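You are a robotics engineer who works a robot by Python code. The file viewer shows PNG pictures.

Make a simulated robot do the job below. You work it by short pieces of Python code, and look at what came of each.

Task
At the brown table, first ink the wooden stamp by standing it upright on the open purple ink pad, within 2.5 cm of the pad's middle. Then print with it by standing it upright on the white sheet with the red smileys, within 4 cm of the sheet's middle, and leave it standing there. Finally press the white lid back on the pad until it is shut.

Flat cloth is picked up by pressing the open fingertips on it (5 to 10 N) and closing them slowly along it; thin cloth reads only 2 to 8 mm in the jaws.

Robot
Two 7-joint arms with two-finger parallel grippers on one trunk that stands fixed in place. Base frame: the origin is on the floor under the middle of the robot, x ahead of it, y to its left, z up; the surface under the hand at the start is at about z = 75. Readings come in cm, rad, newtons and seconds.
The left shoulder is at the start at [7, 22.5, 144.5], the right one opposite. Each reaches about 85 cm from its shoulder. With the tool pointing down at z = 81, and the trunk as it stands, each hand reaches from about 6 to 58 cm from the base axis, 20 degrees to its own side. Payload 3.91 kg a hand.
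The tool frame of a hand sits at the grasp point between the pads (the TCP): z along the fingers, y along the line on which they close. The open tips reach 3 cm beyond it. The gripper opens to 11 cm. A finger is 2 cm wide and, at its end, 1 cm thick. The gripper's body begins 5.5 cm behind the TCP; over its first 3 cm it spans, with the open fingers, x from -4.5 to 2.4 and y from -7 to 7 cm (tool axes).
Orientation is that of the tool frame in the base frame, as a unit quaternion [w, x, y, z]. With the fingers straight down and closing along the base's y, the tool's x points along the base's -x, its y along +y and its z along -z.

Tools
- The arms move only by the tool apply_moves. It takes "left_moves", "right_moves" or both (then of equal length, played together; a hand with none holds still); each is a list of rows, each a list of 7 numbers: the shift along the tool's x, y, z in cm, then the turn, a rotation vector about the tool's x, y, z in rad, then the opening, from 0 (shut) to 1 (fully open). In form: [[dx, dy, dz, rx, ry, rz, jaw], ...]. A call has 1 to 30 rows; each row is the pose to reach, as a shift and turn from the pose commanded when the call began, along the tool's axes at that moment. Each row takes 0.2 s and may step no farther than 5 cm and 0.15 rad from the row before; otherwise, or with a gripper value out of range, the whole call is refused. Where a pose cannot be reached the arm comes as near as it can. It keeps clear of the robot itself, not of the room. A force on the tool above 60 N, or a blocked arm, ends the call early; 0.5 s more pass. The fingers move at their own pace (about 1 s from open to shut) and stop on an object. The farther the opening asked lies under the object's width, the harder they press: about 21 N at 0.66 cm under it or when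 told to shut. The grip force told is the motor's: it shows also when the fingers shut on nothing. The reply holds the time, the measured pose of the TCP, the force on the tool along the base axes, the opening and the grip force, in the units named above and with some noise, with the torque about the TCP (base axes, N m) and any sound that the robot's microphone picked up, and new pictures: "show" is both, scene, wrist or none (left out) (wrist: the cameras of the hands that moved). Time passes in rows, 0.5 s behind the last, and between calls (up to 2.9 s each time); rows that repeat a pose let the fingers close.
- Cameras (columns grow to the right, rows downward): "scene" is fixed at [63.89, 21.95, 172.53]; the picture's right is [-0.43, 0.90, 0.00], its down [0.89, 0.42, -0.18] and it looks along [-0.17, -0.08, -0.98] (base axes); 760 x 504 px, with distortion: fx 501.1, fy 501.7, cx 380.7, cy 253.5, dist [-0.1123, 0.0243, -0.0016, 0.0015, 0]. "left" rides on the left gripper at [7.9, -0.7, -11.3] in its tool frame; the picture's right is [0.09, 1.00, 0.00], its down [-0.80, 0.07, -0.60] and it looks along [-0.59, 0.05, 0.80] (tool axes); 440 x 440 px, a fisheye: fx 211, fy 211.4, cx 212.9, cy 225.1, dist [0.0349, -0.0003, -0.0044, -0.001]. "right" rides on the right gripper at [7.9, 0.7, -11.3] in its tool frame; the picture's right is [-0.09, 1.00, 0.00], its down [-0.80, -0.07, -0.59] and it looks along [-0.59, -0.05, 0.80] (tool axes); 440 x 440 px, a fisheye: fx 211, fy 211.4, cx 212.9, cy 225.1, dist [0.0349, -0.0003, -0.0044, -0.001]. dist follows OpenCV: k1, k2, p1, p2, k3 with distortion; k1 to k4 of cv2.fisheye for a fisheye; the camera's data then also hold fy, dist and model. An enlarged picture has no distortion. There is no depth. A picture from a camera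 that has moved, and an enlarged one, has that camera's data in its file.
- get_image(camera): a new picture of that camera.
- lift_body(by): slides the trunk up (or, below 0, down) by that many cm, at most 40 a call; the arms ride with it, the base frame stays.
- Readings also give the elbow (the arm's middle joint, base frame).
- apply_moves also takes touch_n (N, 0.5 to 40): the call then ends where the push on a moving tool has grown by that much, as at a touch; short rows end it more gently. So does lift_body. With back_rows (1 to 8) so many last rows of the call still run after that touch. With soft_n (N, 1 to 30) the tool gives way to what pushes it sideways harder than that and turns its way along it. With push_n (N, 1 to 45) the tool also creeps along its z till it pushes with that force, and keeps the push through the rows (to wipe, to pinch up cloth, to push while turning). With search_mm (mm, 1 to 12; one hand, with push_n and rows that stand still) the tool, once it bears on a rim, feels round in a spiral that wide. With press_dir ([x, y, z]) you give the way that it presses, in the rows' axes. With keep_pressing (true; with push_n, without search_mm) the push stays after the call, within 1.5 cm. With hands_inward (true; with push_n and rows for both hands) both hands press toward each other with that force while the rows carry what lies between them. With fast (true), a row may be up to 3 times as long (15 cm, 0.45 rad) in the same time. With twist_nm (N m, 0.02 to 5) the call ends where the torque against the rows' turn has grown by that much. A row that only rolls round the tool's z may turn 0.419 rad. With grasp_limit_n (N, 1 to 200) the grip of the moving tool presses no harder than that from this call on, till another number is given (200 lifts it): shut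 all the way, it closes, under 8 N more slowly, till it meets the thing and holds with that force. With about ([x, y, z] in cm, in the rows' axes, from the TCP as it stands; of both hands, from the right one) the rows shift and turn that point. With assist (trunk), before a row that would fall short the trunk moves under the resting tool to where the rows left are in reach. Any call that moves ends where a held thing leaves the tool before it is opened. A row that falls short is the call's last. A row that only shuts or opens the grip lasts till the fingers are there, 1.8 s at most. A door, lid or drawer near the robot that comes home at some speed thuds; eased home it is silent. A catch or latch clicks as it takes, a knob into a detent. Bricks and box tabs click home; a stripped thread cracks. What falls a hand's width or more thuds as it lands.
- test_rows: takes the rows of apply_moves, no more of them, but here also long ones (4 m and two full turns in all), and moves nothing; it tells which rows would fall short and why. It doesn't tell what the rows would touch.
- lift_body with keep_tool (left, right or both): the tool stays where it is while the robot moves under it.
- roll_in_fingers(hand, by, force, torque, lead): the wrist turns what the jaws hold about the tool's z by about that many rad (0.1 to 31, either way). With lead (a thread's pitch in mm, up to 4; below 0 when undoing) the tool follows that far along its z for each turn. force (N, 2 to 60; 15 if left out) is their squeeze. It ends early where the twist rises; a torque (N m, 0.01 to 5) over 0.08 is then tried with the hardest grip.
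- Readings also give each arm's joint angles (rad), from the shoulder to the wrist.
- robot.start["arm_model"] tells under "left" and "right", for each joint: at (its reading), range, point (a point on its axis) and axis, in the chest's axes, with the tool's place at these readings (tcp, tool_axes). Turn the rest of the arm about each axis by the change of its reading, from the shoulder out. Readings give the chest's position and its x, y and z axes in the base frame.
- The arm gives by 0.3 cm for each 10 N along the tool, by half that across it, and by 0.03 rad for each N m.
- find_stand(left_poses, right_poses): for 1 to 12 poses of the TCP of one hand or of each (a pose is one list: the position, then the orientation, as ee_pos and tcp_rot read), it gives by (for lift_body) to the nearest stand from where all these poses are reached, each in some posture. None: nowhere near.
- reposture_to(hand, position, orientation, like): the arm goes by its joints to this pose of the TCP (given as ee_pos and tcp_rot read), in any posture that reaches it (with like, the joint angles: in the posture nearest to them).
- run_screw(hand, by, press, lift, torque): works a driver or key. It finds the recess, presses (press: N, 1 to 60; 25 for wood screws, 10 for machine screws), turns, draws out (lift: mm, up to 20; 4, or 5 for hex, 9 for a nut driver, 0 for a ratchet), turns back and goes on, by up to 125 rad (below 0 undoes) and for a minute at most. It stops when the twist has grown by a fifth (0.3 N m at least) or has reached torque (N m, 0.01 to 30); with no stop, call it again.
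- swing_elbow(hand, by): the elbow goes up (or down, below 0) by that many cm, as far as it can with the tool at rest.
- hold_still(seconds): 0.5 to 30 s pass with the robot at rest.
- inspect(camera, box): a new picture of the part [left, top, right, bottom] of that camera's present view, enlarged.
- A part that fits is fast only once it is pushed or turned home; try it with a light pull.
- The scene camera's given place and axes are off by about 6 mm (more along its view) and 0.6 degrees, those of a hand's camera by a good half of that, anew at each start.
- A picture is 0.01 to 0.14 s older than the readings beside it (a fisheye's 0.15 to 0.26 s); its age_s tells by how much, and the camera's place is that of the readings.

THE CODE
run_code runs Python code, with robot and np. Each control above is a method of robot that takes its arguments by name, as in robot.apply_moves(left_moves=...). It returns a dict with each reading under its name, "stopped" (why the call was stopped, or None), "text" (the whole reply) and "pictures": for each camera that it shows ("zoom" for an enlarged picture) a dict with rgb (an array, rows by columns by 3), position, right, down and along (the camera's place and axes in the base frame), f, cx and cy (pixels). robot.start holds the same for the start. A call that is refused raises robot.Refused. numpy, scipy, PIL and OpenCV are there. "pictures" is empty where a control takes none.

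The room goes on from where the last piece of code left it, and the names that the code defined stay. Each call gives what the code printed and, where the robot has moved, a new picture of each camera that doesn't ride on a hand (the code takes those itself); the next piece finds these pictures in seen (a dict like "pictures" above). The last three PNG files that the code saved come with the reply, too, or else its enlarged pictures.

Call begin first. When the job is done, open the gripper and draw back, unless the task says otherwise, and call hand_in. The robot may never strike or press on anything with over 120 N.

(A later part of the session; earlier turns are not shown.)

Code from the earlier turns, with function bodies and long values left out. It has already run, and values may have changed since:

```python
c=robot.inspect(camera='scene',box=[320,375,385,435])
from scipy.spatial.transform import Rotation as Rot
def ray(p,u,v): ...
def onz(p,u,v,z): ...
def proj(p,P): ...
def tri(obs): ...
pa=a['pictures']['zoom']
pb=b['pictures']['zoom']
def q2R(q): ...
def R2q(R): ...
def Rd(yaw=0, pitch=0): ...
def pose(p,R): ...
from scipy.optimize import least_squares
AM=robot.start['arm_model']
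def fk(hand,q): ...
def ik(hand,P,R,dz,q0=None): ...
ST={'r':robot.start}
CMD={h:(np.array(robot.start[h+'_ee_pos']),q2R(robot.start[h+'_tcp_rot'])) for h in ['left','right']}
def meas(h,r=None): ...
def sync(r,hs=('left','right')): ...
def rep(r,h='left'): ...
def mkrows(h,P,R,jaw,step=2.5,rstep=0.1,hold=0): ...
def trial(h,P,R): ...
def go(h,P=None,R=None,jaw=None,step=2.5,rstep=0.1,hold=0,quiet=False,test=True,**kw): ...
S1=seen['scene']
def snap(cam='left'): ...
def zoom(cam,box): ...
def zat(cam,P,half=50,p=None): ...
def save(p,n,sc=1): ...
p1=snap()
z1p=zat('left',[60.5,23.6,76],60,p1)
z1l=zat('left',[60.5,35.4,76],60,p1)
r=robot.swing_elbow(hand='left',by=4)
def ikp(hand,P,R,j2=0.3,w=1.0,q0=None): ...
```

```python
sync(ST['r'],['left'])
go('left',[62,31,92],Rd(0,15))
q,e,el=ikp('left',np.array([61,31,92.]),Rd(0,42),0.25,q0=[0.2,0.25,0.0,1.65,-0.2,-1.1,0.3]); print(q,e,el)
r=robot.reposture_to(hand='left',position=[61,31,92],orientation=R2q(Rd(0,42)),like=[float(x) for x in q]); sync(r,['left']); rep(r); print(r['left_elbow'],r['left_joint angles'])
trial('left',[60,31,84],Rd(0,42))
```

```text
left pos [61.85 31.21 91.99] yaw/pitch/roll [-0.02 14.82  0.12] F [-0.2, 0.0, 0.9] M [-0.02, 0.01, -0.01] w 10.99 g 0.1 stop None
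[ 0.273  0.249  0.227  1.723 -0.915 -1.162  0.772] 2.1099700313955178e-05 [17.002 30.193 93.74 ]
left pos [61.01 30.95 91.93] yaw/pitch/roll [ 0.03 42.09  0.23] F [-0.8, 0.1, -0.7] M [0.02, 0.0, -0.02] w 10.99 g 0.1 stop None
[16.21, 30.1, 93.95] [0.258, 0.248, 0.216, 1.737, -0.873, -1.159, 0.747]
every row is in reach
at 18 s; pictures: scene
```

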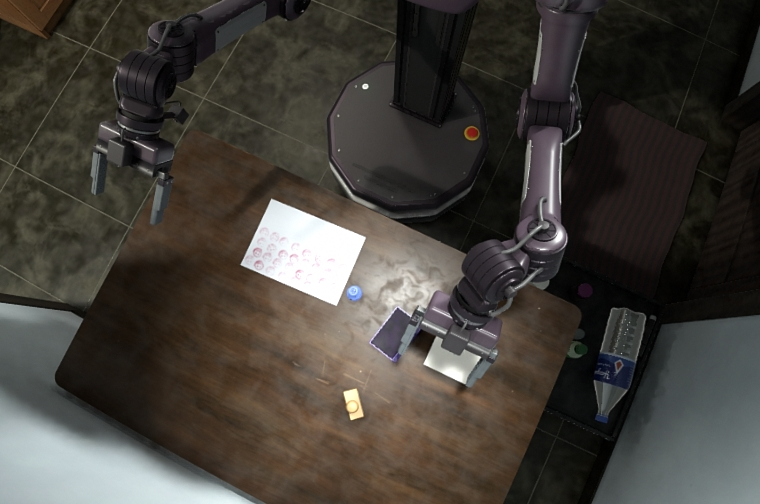

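```python
go('left',[60,31,84],Rd(0,42),hold=2)
p2=snap(); save(p2,'a.png',2); print(p2['position'],ST['r']['left_elbow'],ST['r']['left_joint angles'])
z2p=zat('left',[60.5,23.6,76],55,p2); z2l=zat('left',[60.5,35.4,76],65,p2); z2s=zat('left',[75.6,21.9,78],37,p2)
save(np.hstack([z2p['rgb'],z2l['rgb']]),'b.png',1.7); save(z2s,'c.png',1.5)
```

```text
left pos [59.98 31.07 84.02] yaw/pitch/roll [-0.38 41.94  0.02] F [-0.1, -0.5, -0.6] M [0.0, 0.01, -0.02] w 10.99 g 0.0 stop None
[46.49 30.37 87.25] [11.96, 32.99, 93.72] [0.113, 0.356, 0.068, 1.665, -0.583, -0.946, 0.644]
at 20 s; pictures: scene, a.png, b.png, c.png
```

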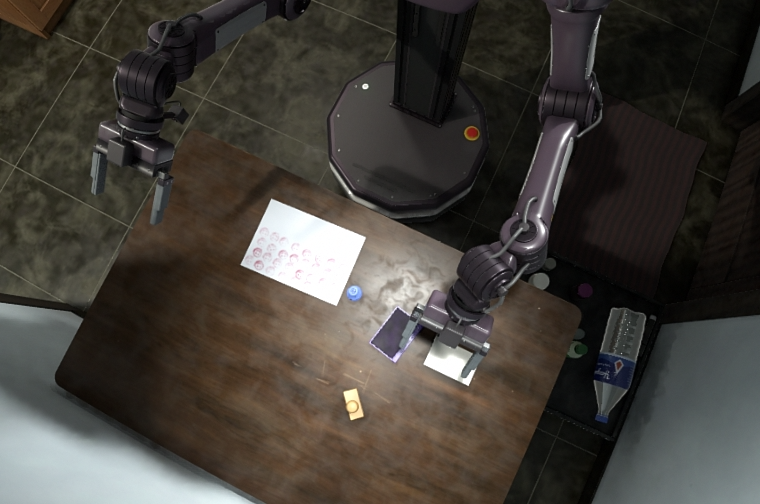

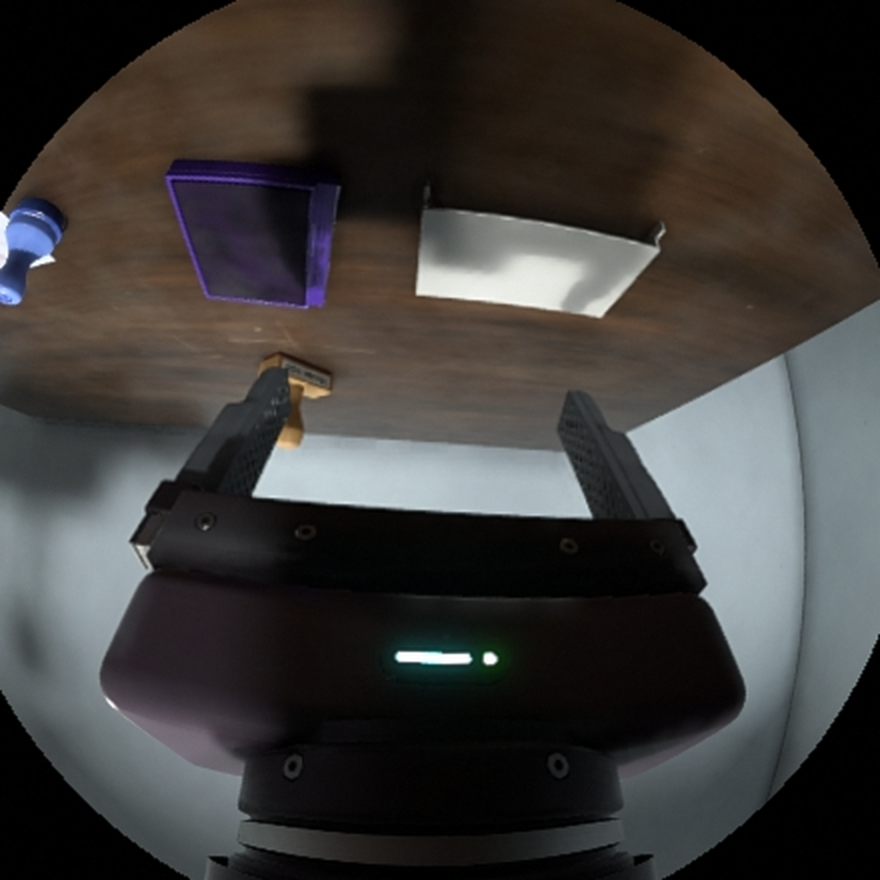

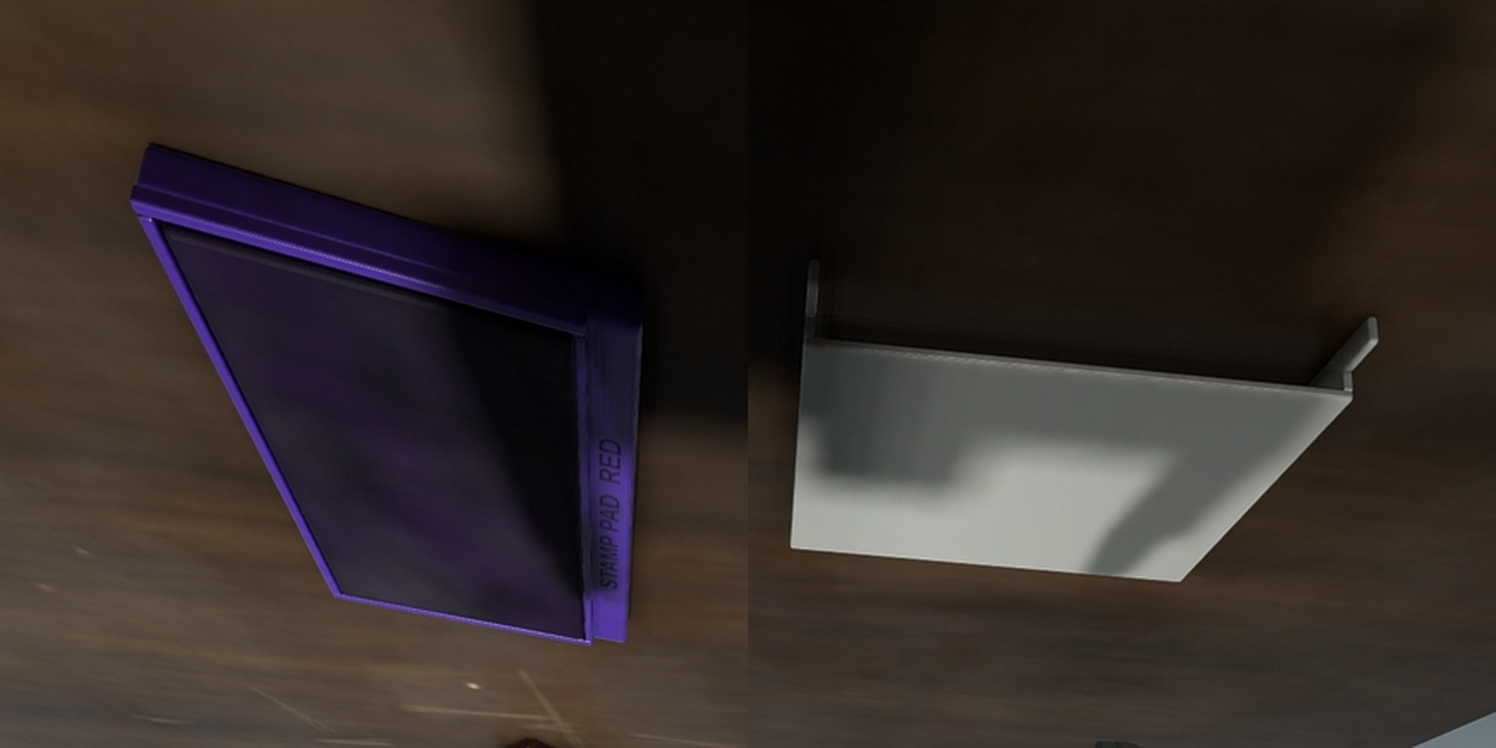

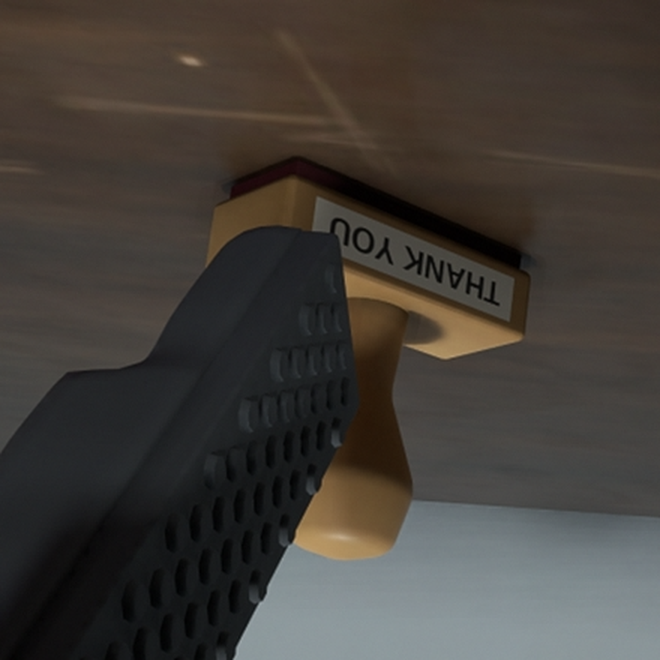

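```python
go('left',[66,23,88],Rd(0,40),hold=2)
p3=snap(); save(p3,'a.png',2); print(p3['position'],ST['r']['left_elbow'],ST['r']['left_joint angles'])
z3s=zat('left',[75.6,21.9,78.5],40,p3); save(z3s,'b.png',2)
z3p=zat('left',[60.5,23.6,76],75,p3); save(z3p,'c.png',2)
```

```text
left pos [65.98 22.85 87.96] yaw/pitch/roll [ 0.06 39.99 -0.51] F [-0.1, -0.1, 0.5] M [-0.01, 0.0, -0.04] w 10.99 g 0.0 stop None
[52.81 22.42 91.68] [19.71, 29.7, 95.23] [0.379, 0.257, -0.129, 1.525, -0.487, -1.119, 0.653]
at 22 s; pictures: scene, a.png, b.png, c.png
```

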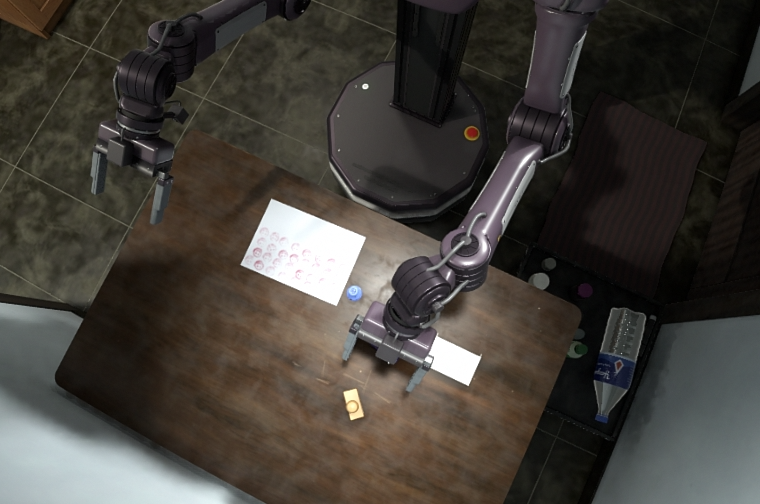

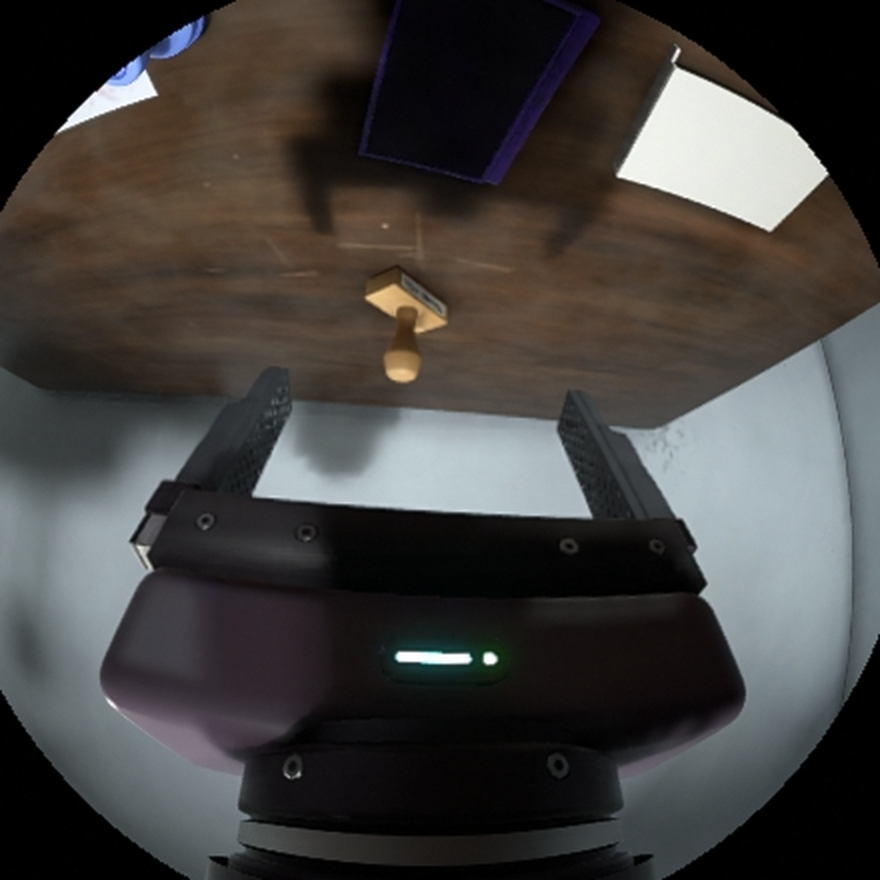

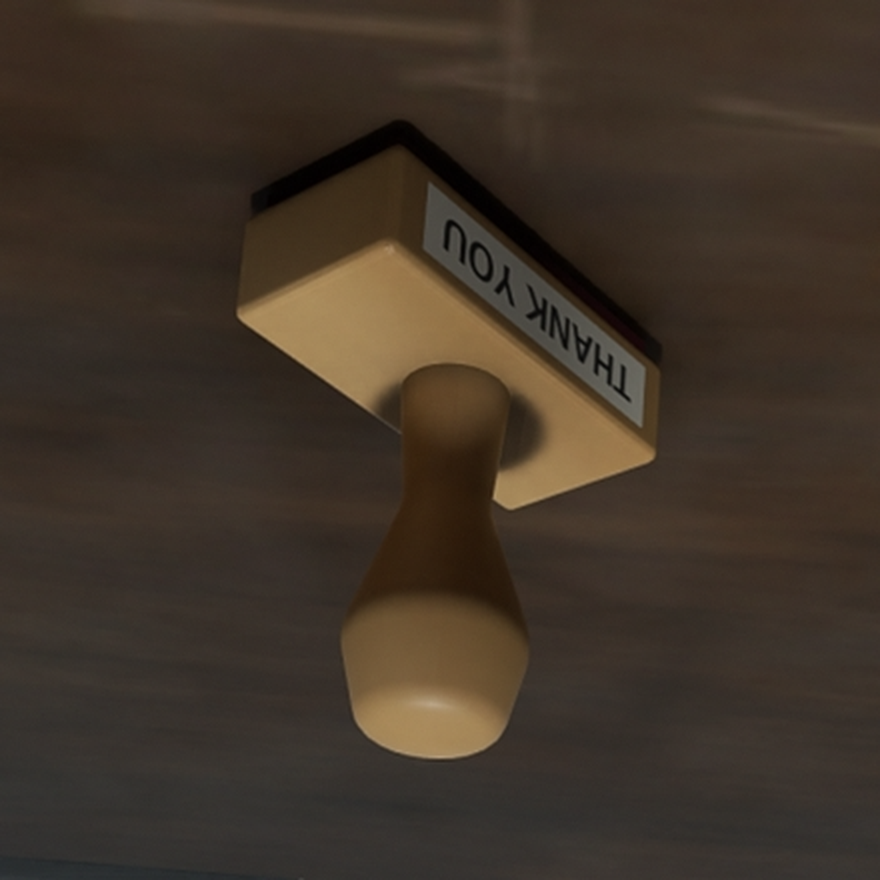

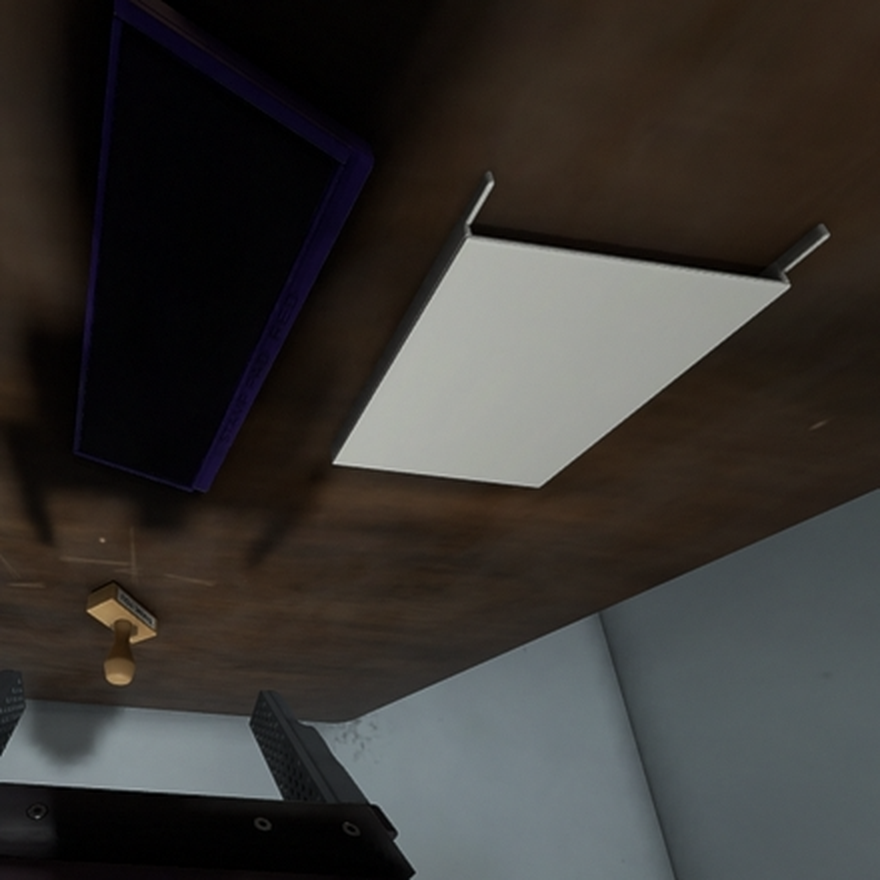

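```python
pc=c['pictures']['zoom']
cs=[((414,112),(389,243)),((308,143),(237,316)),((474,345),(656,459)),((367,376),(510,509))]
X=[]
for s,h in cs:
    x,e=tri([(pc,*s),(z3s,h[0]/2,h[1]/2)]);X.append(x);print(x,e)
X=np.array(X);print('centre',X.mean(0),np.linalg.norm(X[0]-X[1]),np.linalg.norm(X[0]-X[2]),np.degrees(np.arctan2(*(X[2]-X[0]+X[3]-X[1])[[1,0]])))
print('knob top',tri([(pc,380,264),(z3s,431/2,722/2)]))
print('knob wide',tri([(pc,380.5,262),(z3s,435/2,645/2)]))
# hand cam only
print('hand only corner',tri([(z2s,437/1.5,359/1.5),(z3s,510/2,509/2)]),tri([(z2s,525/1.5,335/1.5),(z3s,656/2,459/2)]))
print('foot',onz(z3s,400/2,120/2,75))
# lid corners from hand cams: near-left, near-right, far-right, far-left
L1=[(54,166),(347,196),(281,357),(42,337)]
L2=[((803-748)/1.7,338/1.7),((1352-748)/1.7,397/1.7),((1182-748)/1.7,581/1.7),((791-748)/1.7,548/1.7)]
L3=[(467/2,235/2),(789/2,285/2),(541/2,487/2),(333/2,463/2)]
LS=[(264,79),(580,232),(492,435),(173,278)]
for i in range(4):
    print('lid',tri([(z1l,*L1[i]),(z2l,*L2[i]),(z3p,*L3[i])]),tri([(z1l,*L1[i]),(z2l,*L2[i]),(z3p,*L3[i]),(pb,*LS[i])]))
```

```text
[72.802 21.128 77.31 ] [0.066, 0.066]
[74.458 19.29  77.283] [0.028, 0.028]
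[76.809 24.56  77.231] [0.09, 0.09]
[78.448 22.708 77.206] [0.059, 0.059]
centre [75.629 21.921 77.257] 2.4740719256478845 5.2761733117363585 40.58403224069426
knob top (array([75.565, 21.919, 81.69 ]), [0.042, 0.042])
knob wide (array([75.654, 21.901, 80.66 ]), [0.052, 0.052])
hand only corner (array([78.329, 22.586, 77.188]), [0.096, 0.096]) (array([77.283, 24.464, 76.881]), [0.075, 0.075])
foot [73.721 20.996 75.   ]
lid (array([57.892, 30.388, 76.2  ]), [0.06, 0.067, 0.044]) (array([57.724, 30.435, 76.414]), [0.077, 0.123, 0.195, 0.299])
lid (array([57.875, 39.622, 76.272]), [0.05, 0.012, 0.05]) (array([57.807, 39.731, 76.264]), [0.096, 0.137, 0.144, 0.355])
lid (array([63.581, 39.641, 76.362]), [0.052, 0.034, 0.081]) (array([63.553, 39.737, 76.352]), [0.095, 0.108, 0.122, 0.27])
lid (array([63.643, 30.415, 76.333]), [0.075, 0.051, 0.055]) (array([63.466, 30.449, 76.502]), [0.03, 0.099, 0.167, 0.211])
at 22 s; pictures: none, as the robot has not moved
```

```python
K=np.array([75.65,21.9,80.6])
Rg=Rd(12,32); zg=Rg[:,2]
Pg=K-1.3*zg
go('left',Pg-5.5*zg,Rg,jaw=0.55,hold=3)
print(ST['r']['left_joint angles'],ST['r']['left_elbow'])
trial('left',Pg,Rg)
p4=snap(); save(p4,'a.png',2)
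z4=zat('left',K-[0,0,1.5],55,p4); save(z4,'b.png',2); print(proj(z4,[K,K+[0,0,1.05]])*2)
```

```text
left pos [71.97 21.19 86.41] yaw/pitch/roll [11.76 31.71 -0.24] F [0.2, 0.4, -0.1] M [-0.01, 0.02, 0.03] w 6.06 g 0.0 stop None
[0.672, 0.169, -0.291, 1.115, -0.274, -1.201, 0.703] [27.29, 27.11, 99.43]
every row is in reach
[[437.341 577.277]
 [433.078 647.054]]
at 24 s; pictures: scene, a.png, b.png
```

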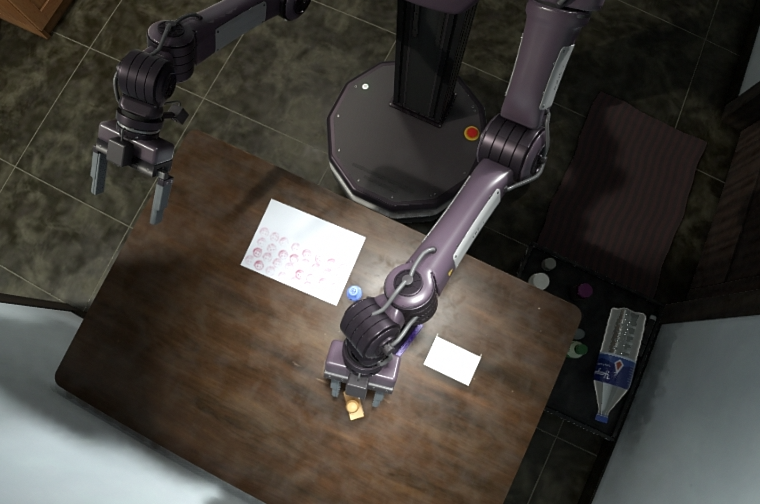

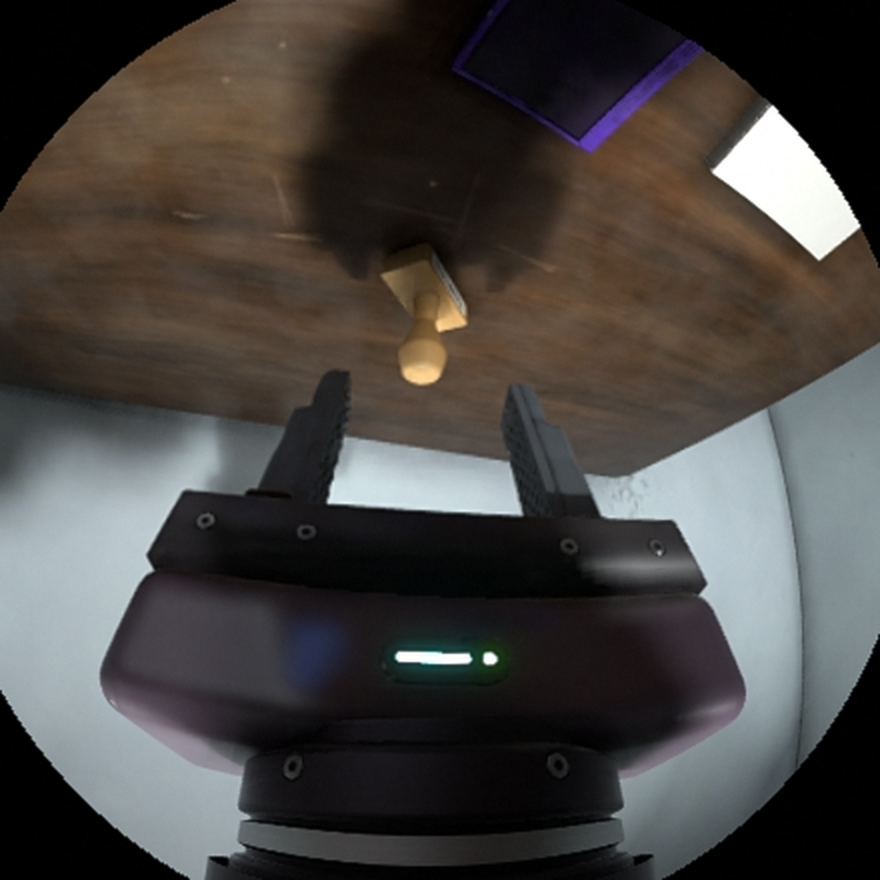

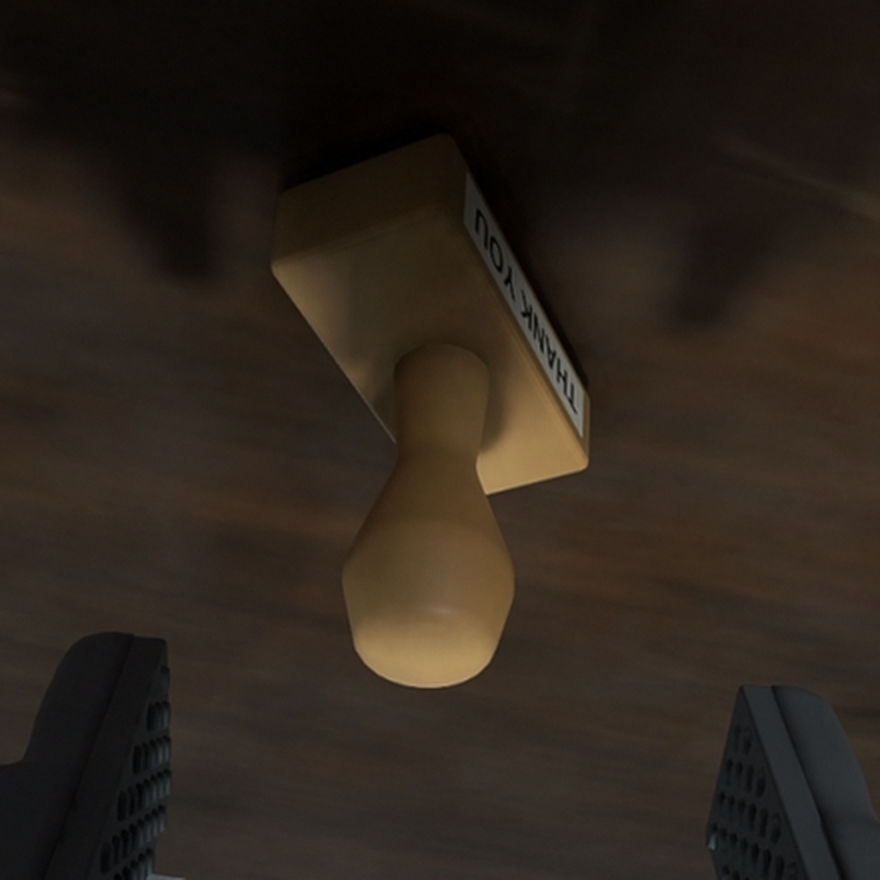

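```python
pm,Rm=meas('left')
print(proj(z4,[pm+Rm@np.array([x,y,3]) for x in (0.7,-0.7) for y in (-3.03,3.03)])*2)
K=K+np.array([0.02,-0.1,0]); Pg=K-1.3*zg
go('left',Pg,Rg,jaw=0.5,step=1.2,hold=2,touch_n=4)
z5=zat('left',K-[0,0,1],70); save(z5,'b.png',2)
s5=zat('scene',K,35,S1); save(s5,'c.png')
```

```text
[[155.941 631.511]
 [732.039 679.575]
 [158.625 748.943]
 [705.883 792.243]]
left pos [74.91 21.68 81.8 ] yaw/pitch/roll [11.75 32.08 -0.15] F [0.6, 0.2, -0.5] M [0.02, -0.01, 0.03] w 5.45 g 0.0 stop None
at 27 s; pictures: scene, b.png, c.png
```

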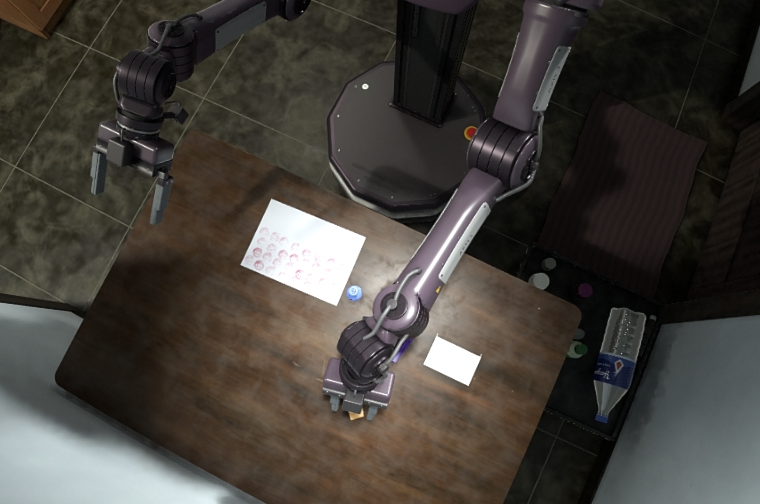

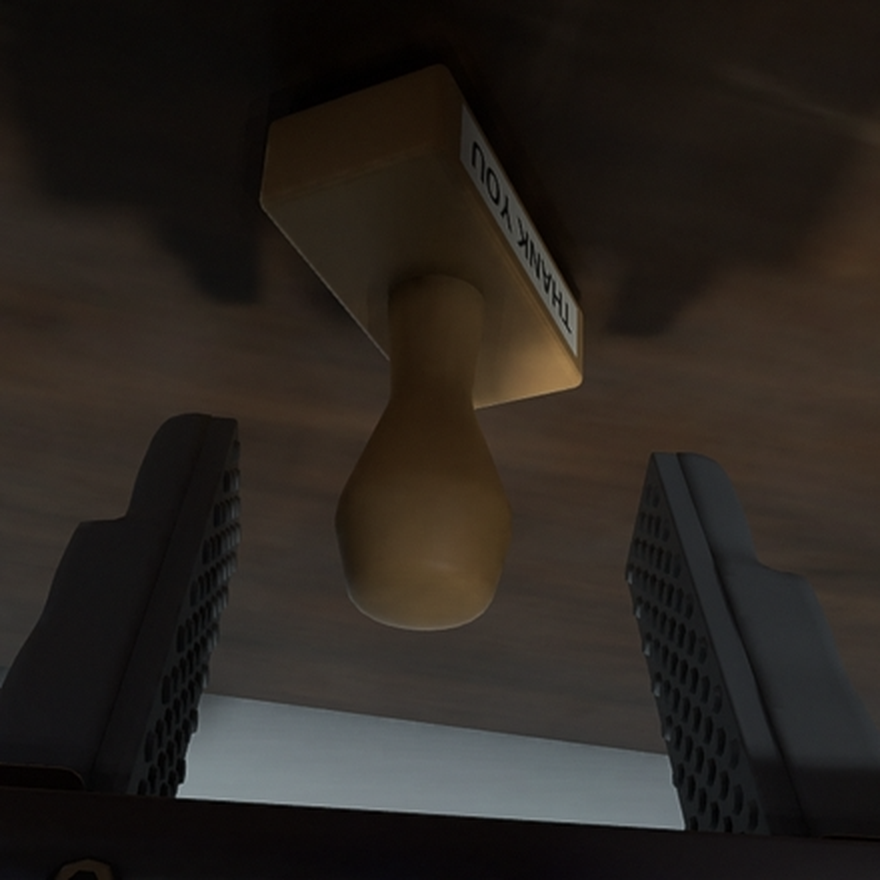

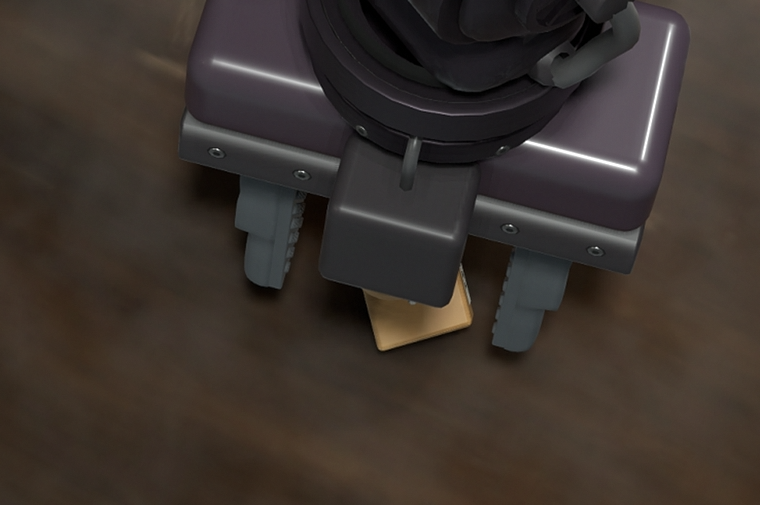

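```python
Pg=Pg-0.15*Rg[:,1]-np.array([0,0,0.1])
go('left',Pg,Rg,jaw=0.3,hold=4)
go('left',jaw=0.0,hold=5,grasp_limit_n=20)
Pgm,Rgm=meas('left')
z6=zat('left',K-[0,0,1],70)
go('left',Pg+[0,0,3],Rg,step=0.8,hold=2)
z7=zat('left',K+[0,0,2],70); save(np.hstack([z6['rgb'],z7['rgb']]),'b.png',1.6)
```

```text
left pos [74.94 21.49 81.7 ] yaw/pitch/roll [11.88 31.97 -0.18] F [-0.1, 0.8, -0.4] M [0.01, -0.03, 0.0] w 3.24 g 0.1 stop None
left pos [74.96 21.53 81.69] yaw/pitch/roll [11.88 31.97 -0.18] F [-0.3, -0.3, -1.0] M [-0.04, -0.02, -0.02] w 2.13 g 21.0 stop None
left pos [75.04 21.49 84.61] yaw/pitch/roll [11.88 31.97 -0.18] F [-0.2, 0.2, -0.4] M [0.01, -0.01, 0.02] w 2.13 g 21.4 stop None
at 31 s; pictures: scene, b.png
```

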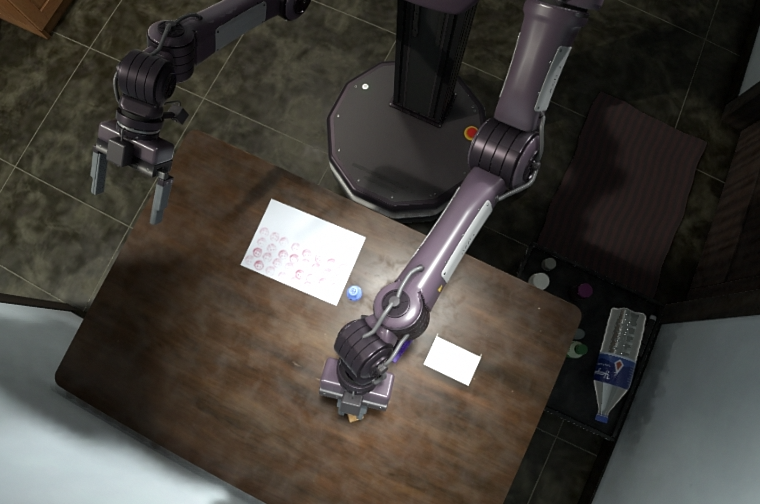

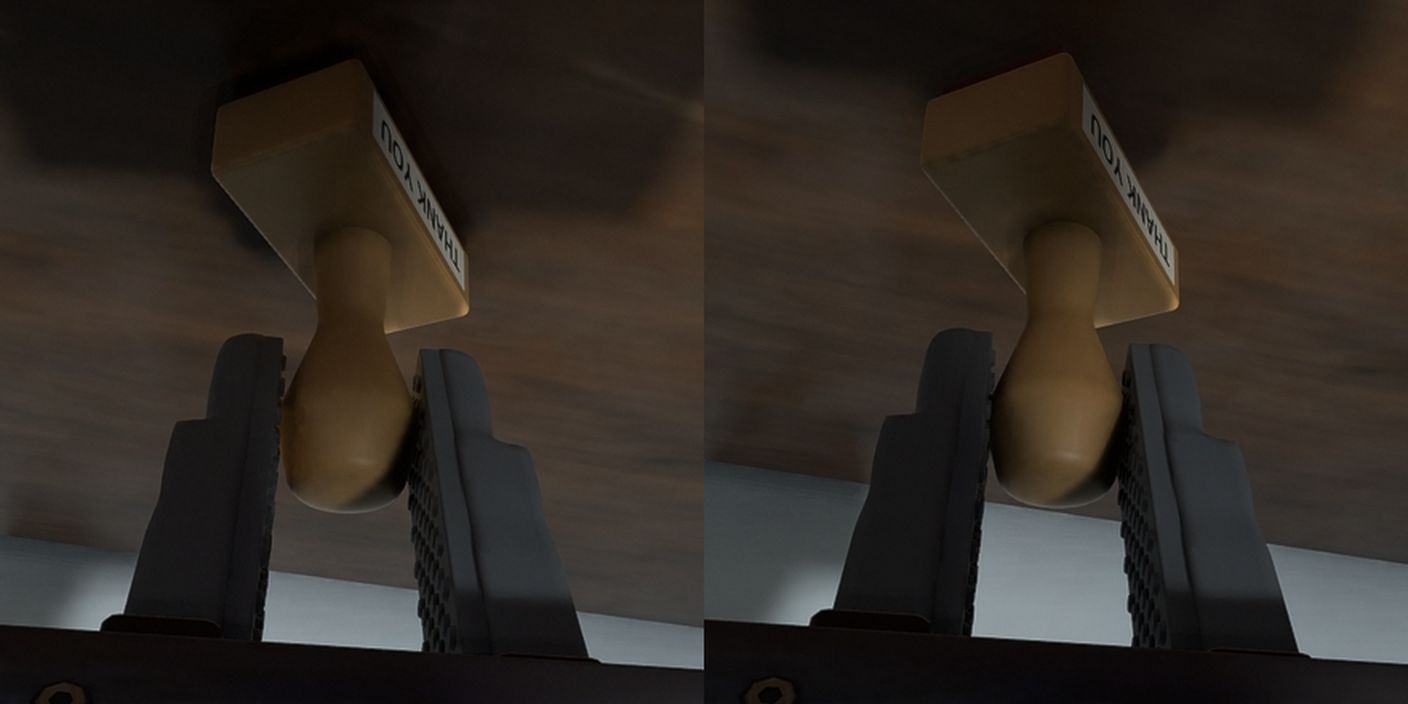

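```python
A1=[(165,114),(344,176),(318,394),(186,361)]
A2=[(131,205),(588,330),(591,645),(334,597)]
PX=np.array([tri([(z1p,*A1[i]),(z2p,A2[i][0]/1.7,A2[i][1]/1.7)])[0] for i in range(4)]); print(PX,PX.mean(0))
print([onz(z1p,*q,76.2) for q in A1]); print([onz(pa,*q,76.2) for q in [(378,54),(542,182),(343,450),(175,320)]])
Kt=Rg.T@(K-0.15*Rg[:,1]-Pg)  # knob in tool frame
Rp=Rd(12-53,32)
Kp=np.array([60.6,22.95,80.6+1.1])
Pp=Kp-Rp@Kt
go('left',Pg+[-3,0,6],Rg)
go('left',Pp+[0,0,3],Rp,hold=2)
print(ST['r']['left_joint angles'],ST['r']['left_elbow'])
p8=snap(); save(p8,'a.png',2)
```

```text
[[55.846 21.356 76.367]
 [57.009 26.706 76.3  ]
 [65.34  24.938 76.394]
 [64.264 19.586 76.391]] [60.615 23.146 76.363]
[array([55.91 , 21.358, 76.2  ]), array([57.037, 26.709, 76.2  ]), array([65.479, 24.956, 76.2  ]), array([64.398, 19.552, 76.2  ])]
[array([55.471, 21.461, 76.2  ]), array([56.671, 26.868, 76.2  ]), array([65.297, 25.062, 76.2  ]), array([64.168, 19.598, 76.2  ])]
left pos [72.   21.42 87.76] yaw/pitch/roll [11.62 31.98 -0.1 ] F [0.2, 0.6, 0.3] M [-0.01, -0.02, 0.01] w 2.13 g 20.9 stop None
left pos [60.19 23.43 85.82] yaw/pitch/roll [-40.83  31.92  -0.26] F [-0.6, 0.6, -0.4] M [-0.02, 0.02, 0.01] w 2.13 g 21.0 stop None
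[0.489, 0.286, 0.129, 1.335, -1.452, -0.937, 0.614] [22.04, 31.29, 97.22]
at 34 s; pictures: scene, a.png
```

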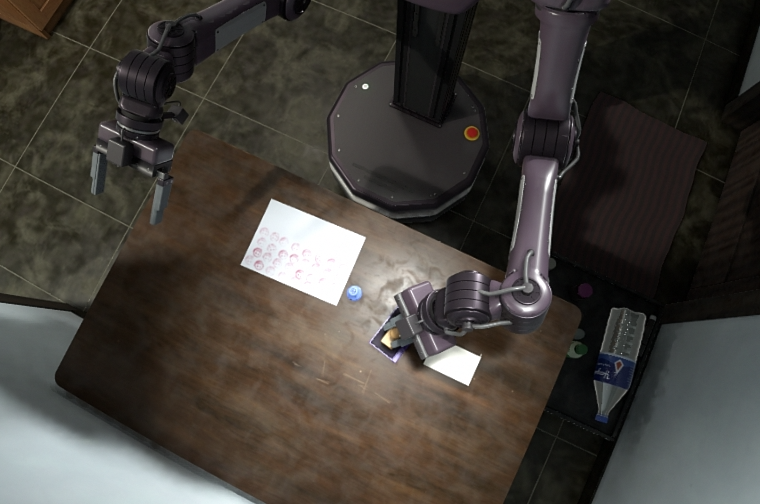

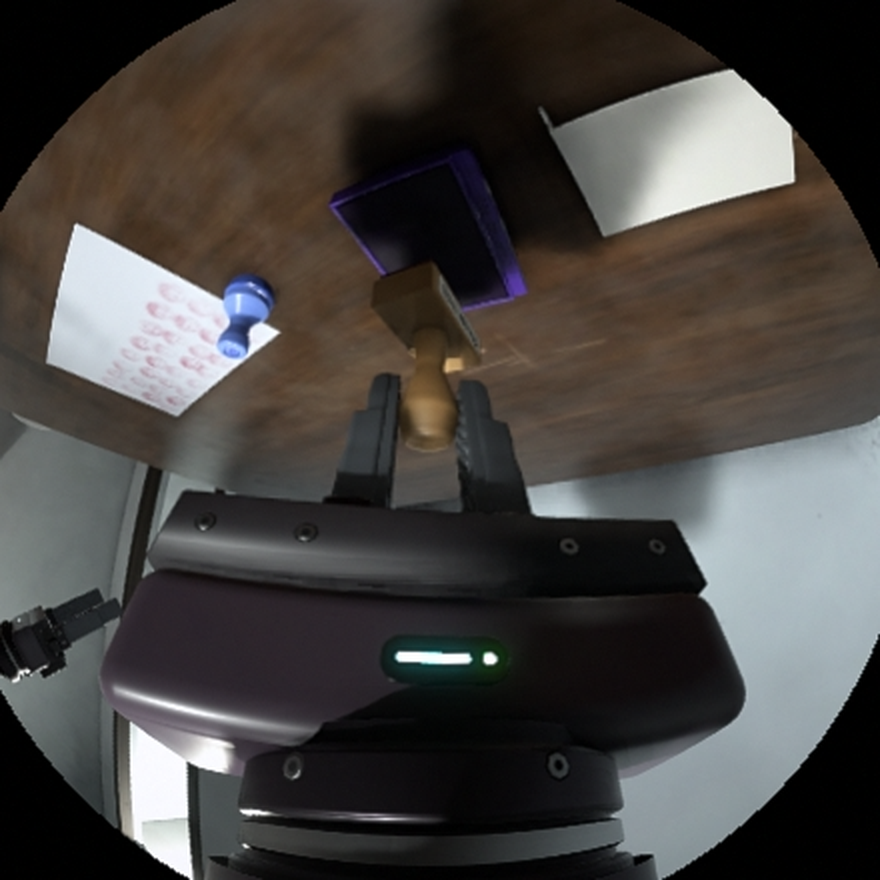

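```python
def bright(p,g=0.6):
    x=(p['rgb'] if isinstance(p,dict) else p)/255.
    return (255*np.clip(x**g,0,1)).astype(np.uint8)
Kp=np.array([60.55,23.2,80.6+1.1]); Pp=Kp-Rp@Kt
go('left',Pp+[0,0,1.0],Rp,step=1,hold=1)
r=go('left',Pp-[0,0,1.0],Rp,step=0.15,touch_n=4)
r=robot.hold_still(seconds=1); ST['r']=r; rep(r)
z9=zat('left',Kp-[0,0,3],90); save(bright(z9),'b.png',2)
save(zat('scene',Kp-[0,0,3],35,S1),'c.png')
```

```text
left pos [59.88 23.58 83.83] yaw/pitch/roll [-41.04  32.01  -0.05] F [-0.2, -0.3, 0.3] M [-0.02, 0.01, -0.01] w 2.13 g 21.2 stop None
TEXT ["left joints allow a turn about the tool's z of: [4.014, -2.618]", 'stops so far: 1', "stopped in row 11 (left hand): the force on the tool changed by as much as was asked; the commanded pose now lies on the row's line, as far along as the tool got"]
left pos [60.02 23.63 82.61] yaw/pitch/roll [-41.04  32.01  -0.05] F [0.1, 0.3, 0.0] M [0.02, -0.03, 0.01] w 2.13 g 21.4 stop stopped in row 11 (left hand): the force on the tool changed by as much as was asked; the commanded pose now lies on the row's line, as far along as the tool got
left pos [60.01 23.63 82.61] yaw/pitch/roll [-41.04  32.01  -0.05] F [-0.4, -0.1, 0.4] M [0.01, 0.0, 0.0] w 2.13 g 20.8 stop None
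at 39 s; pictures: scene, b.png, c.png
```

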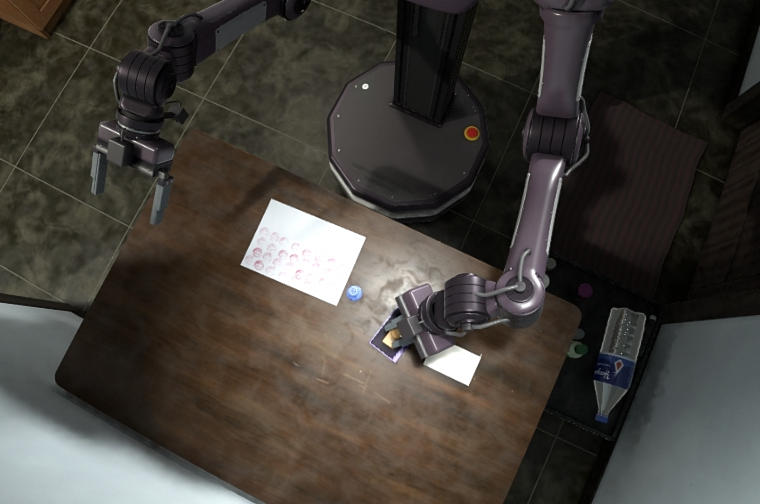

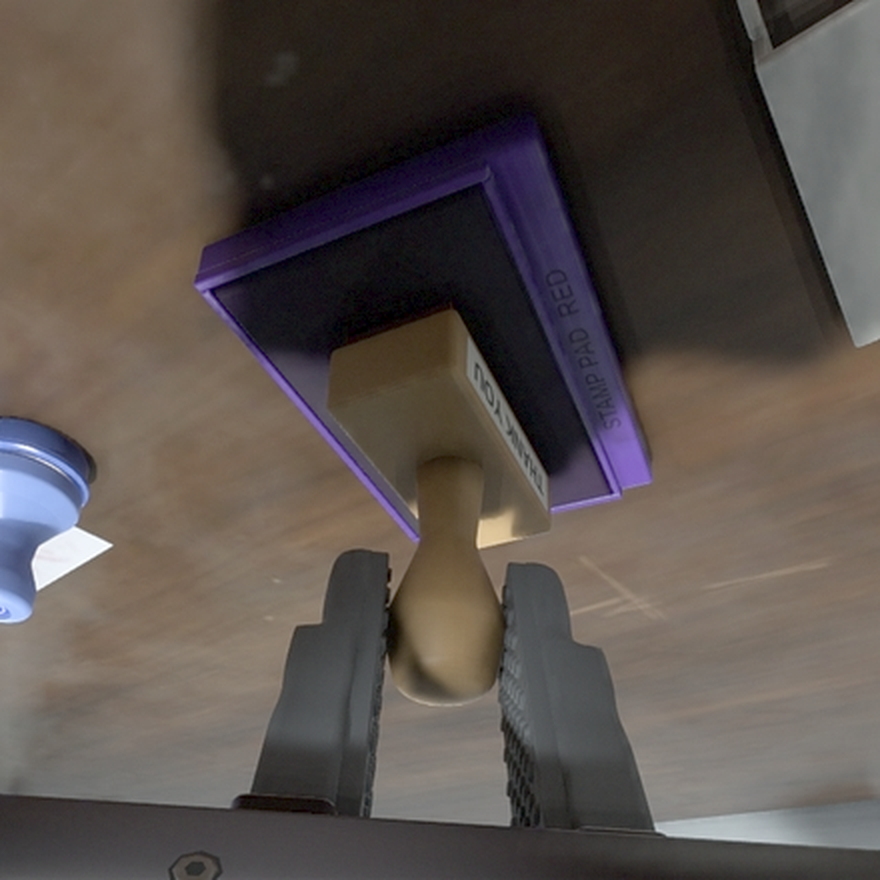

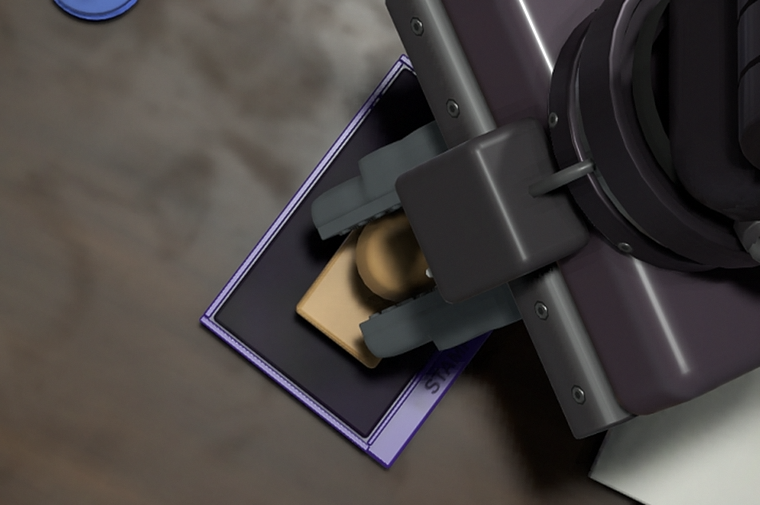

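```python
Pc=CMD['left'][0].copy(); Pc[:2]=Pp[:2]
go('left',Pc-[0,0,0.22],Rp,step=0.1,hold=5)
go('left',Pc-[0,0,0.03],Rp,step=0.1,hold=2)
Pink=CMD['left'][0].copy()
go('left',jaw=0.26,hold=3)
go('left',jaw=0.42,hold=3)
go('left',Pink-4.5*Rp[:,2],Rp,step=1.5,hold=1)
r=robot.hold_still(seconds=2); ST['r']=r
z10=zat('left',Kp-[0,0,3],75); save(bright(z10),'b.png',2)
s10=zat('scene',Kp-[0,0,3],35,S1); save(s10,'c.png')
```

```text
left pos [59.97 23.59 82.6 ] yaw/pitch/roll [-40.93  32.12  -0.04] F [-0.6, 0.0, 4.1] M [0.02, 0.02, 0.02] w 2.13 g 21.1 stop None
left pos [60.   23.58 82.68] yaw/pitch/roll [-40.89  32.06  -0.2 ] F [1.1, 1.1, 3.2] M [0.0, -0.06, -0.01] w 2.13 g 21.1 stop None
left pos [59.81 23.82 82.74] yaw/pitch/roll [-40.74  32.21  -0.32] F [1.0, 0.1, -0.2] M [0.02, 0.0, 0.0] w 2.84 g 0.1 stop None
left pos [59.83 23.81 82.74] yaw/pitch/roll [-40.71  32.25  -0.44] F [0.6, -0.5, 0.7] M [-0.01, -0.03, 0.02] w 4.65 g 0.1 stop None
left pos [58.14 25.21 86.4 ] yaw/pitch/roll [-40.71  32.25  -0.44] F [0.7, 0.1, 0.0] M [-0.01, -0.02, -0.01] w 4.65 g 0.1 stop None
at 48 s; pictures: scene, b.png, c.png
```

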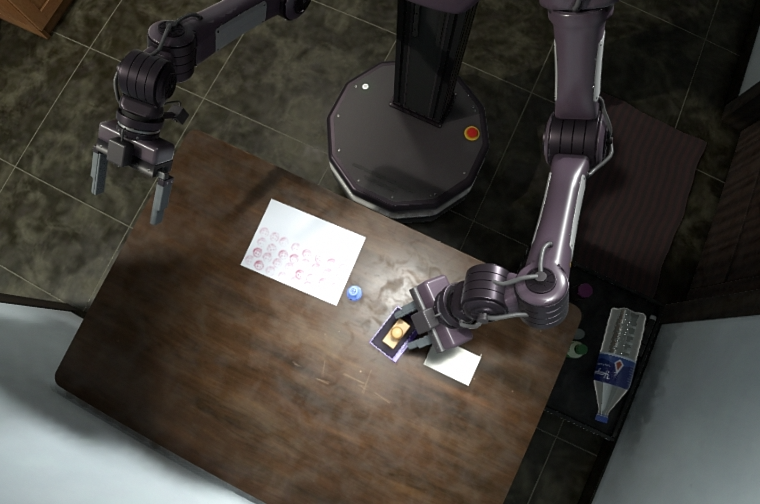

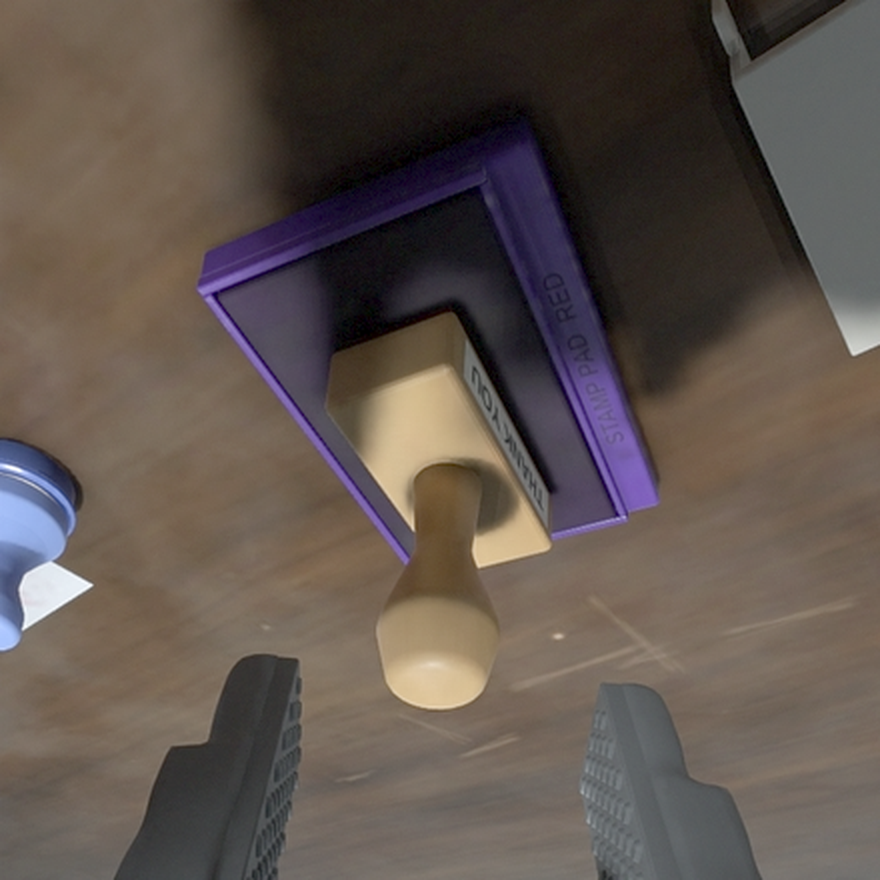

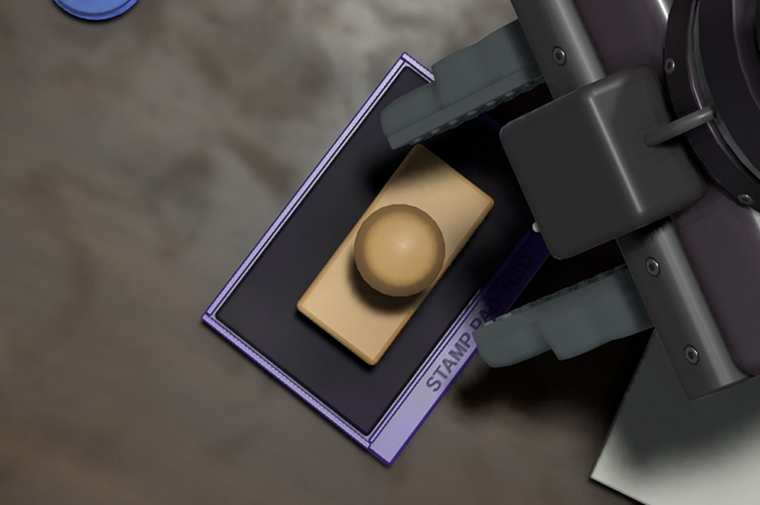

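```python
SH=np.array([onz(S1,*q,75.2) for q in [(272,199),(365,237),(337,305),(241,264)]]); print(SH,SH.mean(0))
print('blue top',tri([(S1,354,293),(p8,232/2,349/2),(p1,61/2,249/2)]))
go('left',Pink+[0.05,-0.05,0.03],Rp,step=1.2,hold=2,touch_n=4)
go('left',jaw=0.28,hold=3)
go('left',jaw=0.0,hold=5,grasp_limit_n=20)
go('left',Pink+[0,0,2],Rp,step=0.7)
go('left',Pink+[0,0,9.5],Rp,step=2,hold=1)
z11=zat('left',Kp+[0,0,7],75); save(bright(z11),'b.png',1.5)
Rs=Rd(-25.5,32)
Ks=np.r_[SH.mean(0)[:2]+[0.15,-0.1],80.6]; Ps=Ks-Rs@Kt
trial('left',Ps+[0,0,10.5],Rs)
```

```text
[[ 46.886 -10.656  75.2  ]
 [ 45.842   9.864  75.2  ]
 [ 60.347  10.837  75.2  ]
 [ 61.402 -10.025  75.2  ]] [53.619  0.005 75.2  ]
blue top (array([57.159, 13.23 , 79.769]), [0.016, 0.065, 0.081])
left pos [60.02 23.59 82.74] yaw/pitch/roll [-40.71  32.25  -0.44] F [0.9, 0.0, 0.1] M [0.01, -0.02, -0.01] w 4.65 g 0.1 stop None
left pos [60.04 23.58 82.74] yaw/pitch/roll [-40.72  32.04  -0.25] F [0.9, 0.8, -0.2] M [0.01, 0.0, 0.01] w 3.03 g 0.0 stop None
left pos [60.05 23.57 82.74] yaw/pitch/roll [-40.73  32.11  -0.36] F [1.0, -1.2, -0.9] M [0.0, 0.02, -0.01] w 2.15 g 21.2 stop None
left pos [59.91 23.58 84.77] yaw/pitch/roll [-40.73  32.11  -0.36] F [1.0, 0.0, 0.5] M [0.0, 0.0, -0.01] w 2.29 g 0.6 stop None
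left pos [60.12 23.69 92.27] yaw/pitch/roll [-40.66  31.87  -0.46] F [-0.6, 1.0, -0.2] M [0.0, 0.02, 0.0] w 1.95 g 20.9 stop None
every row is in reach
at 57 s; pictures: scene, b.png
```

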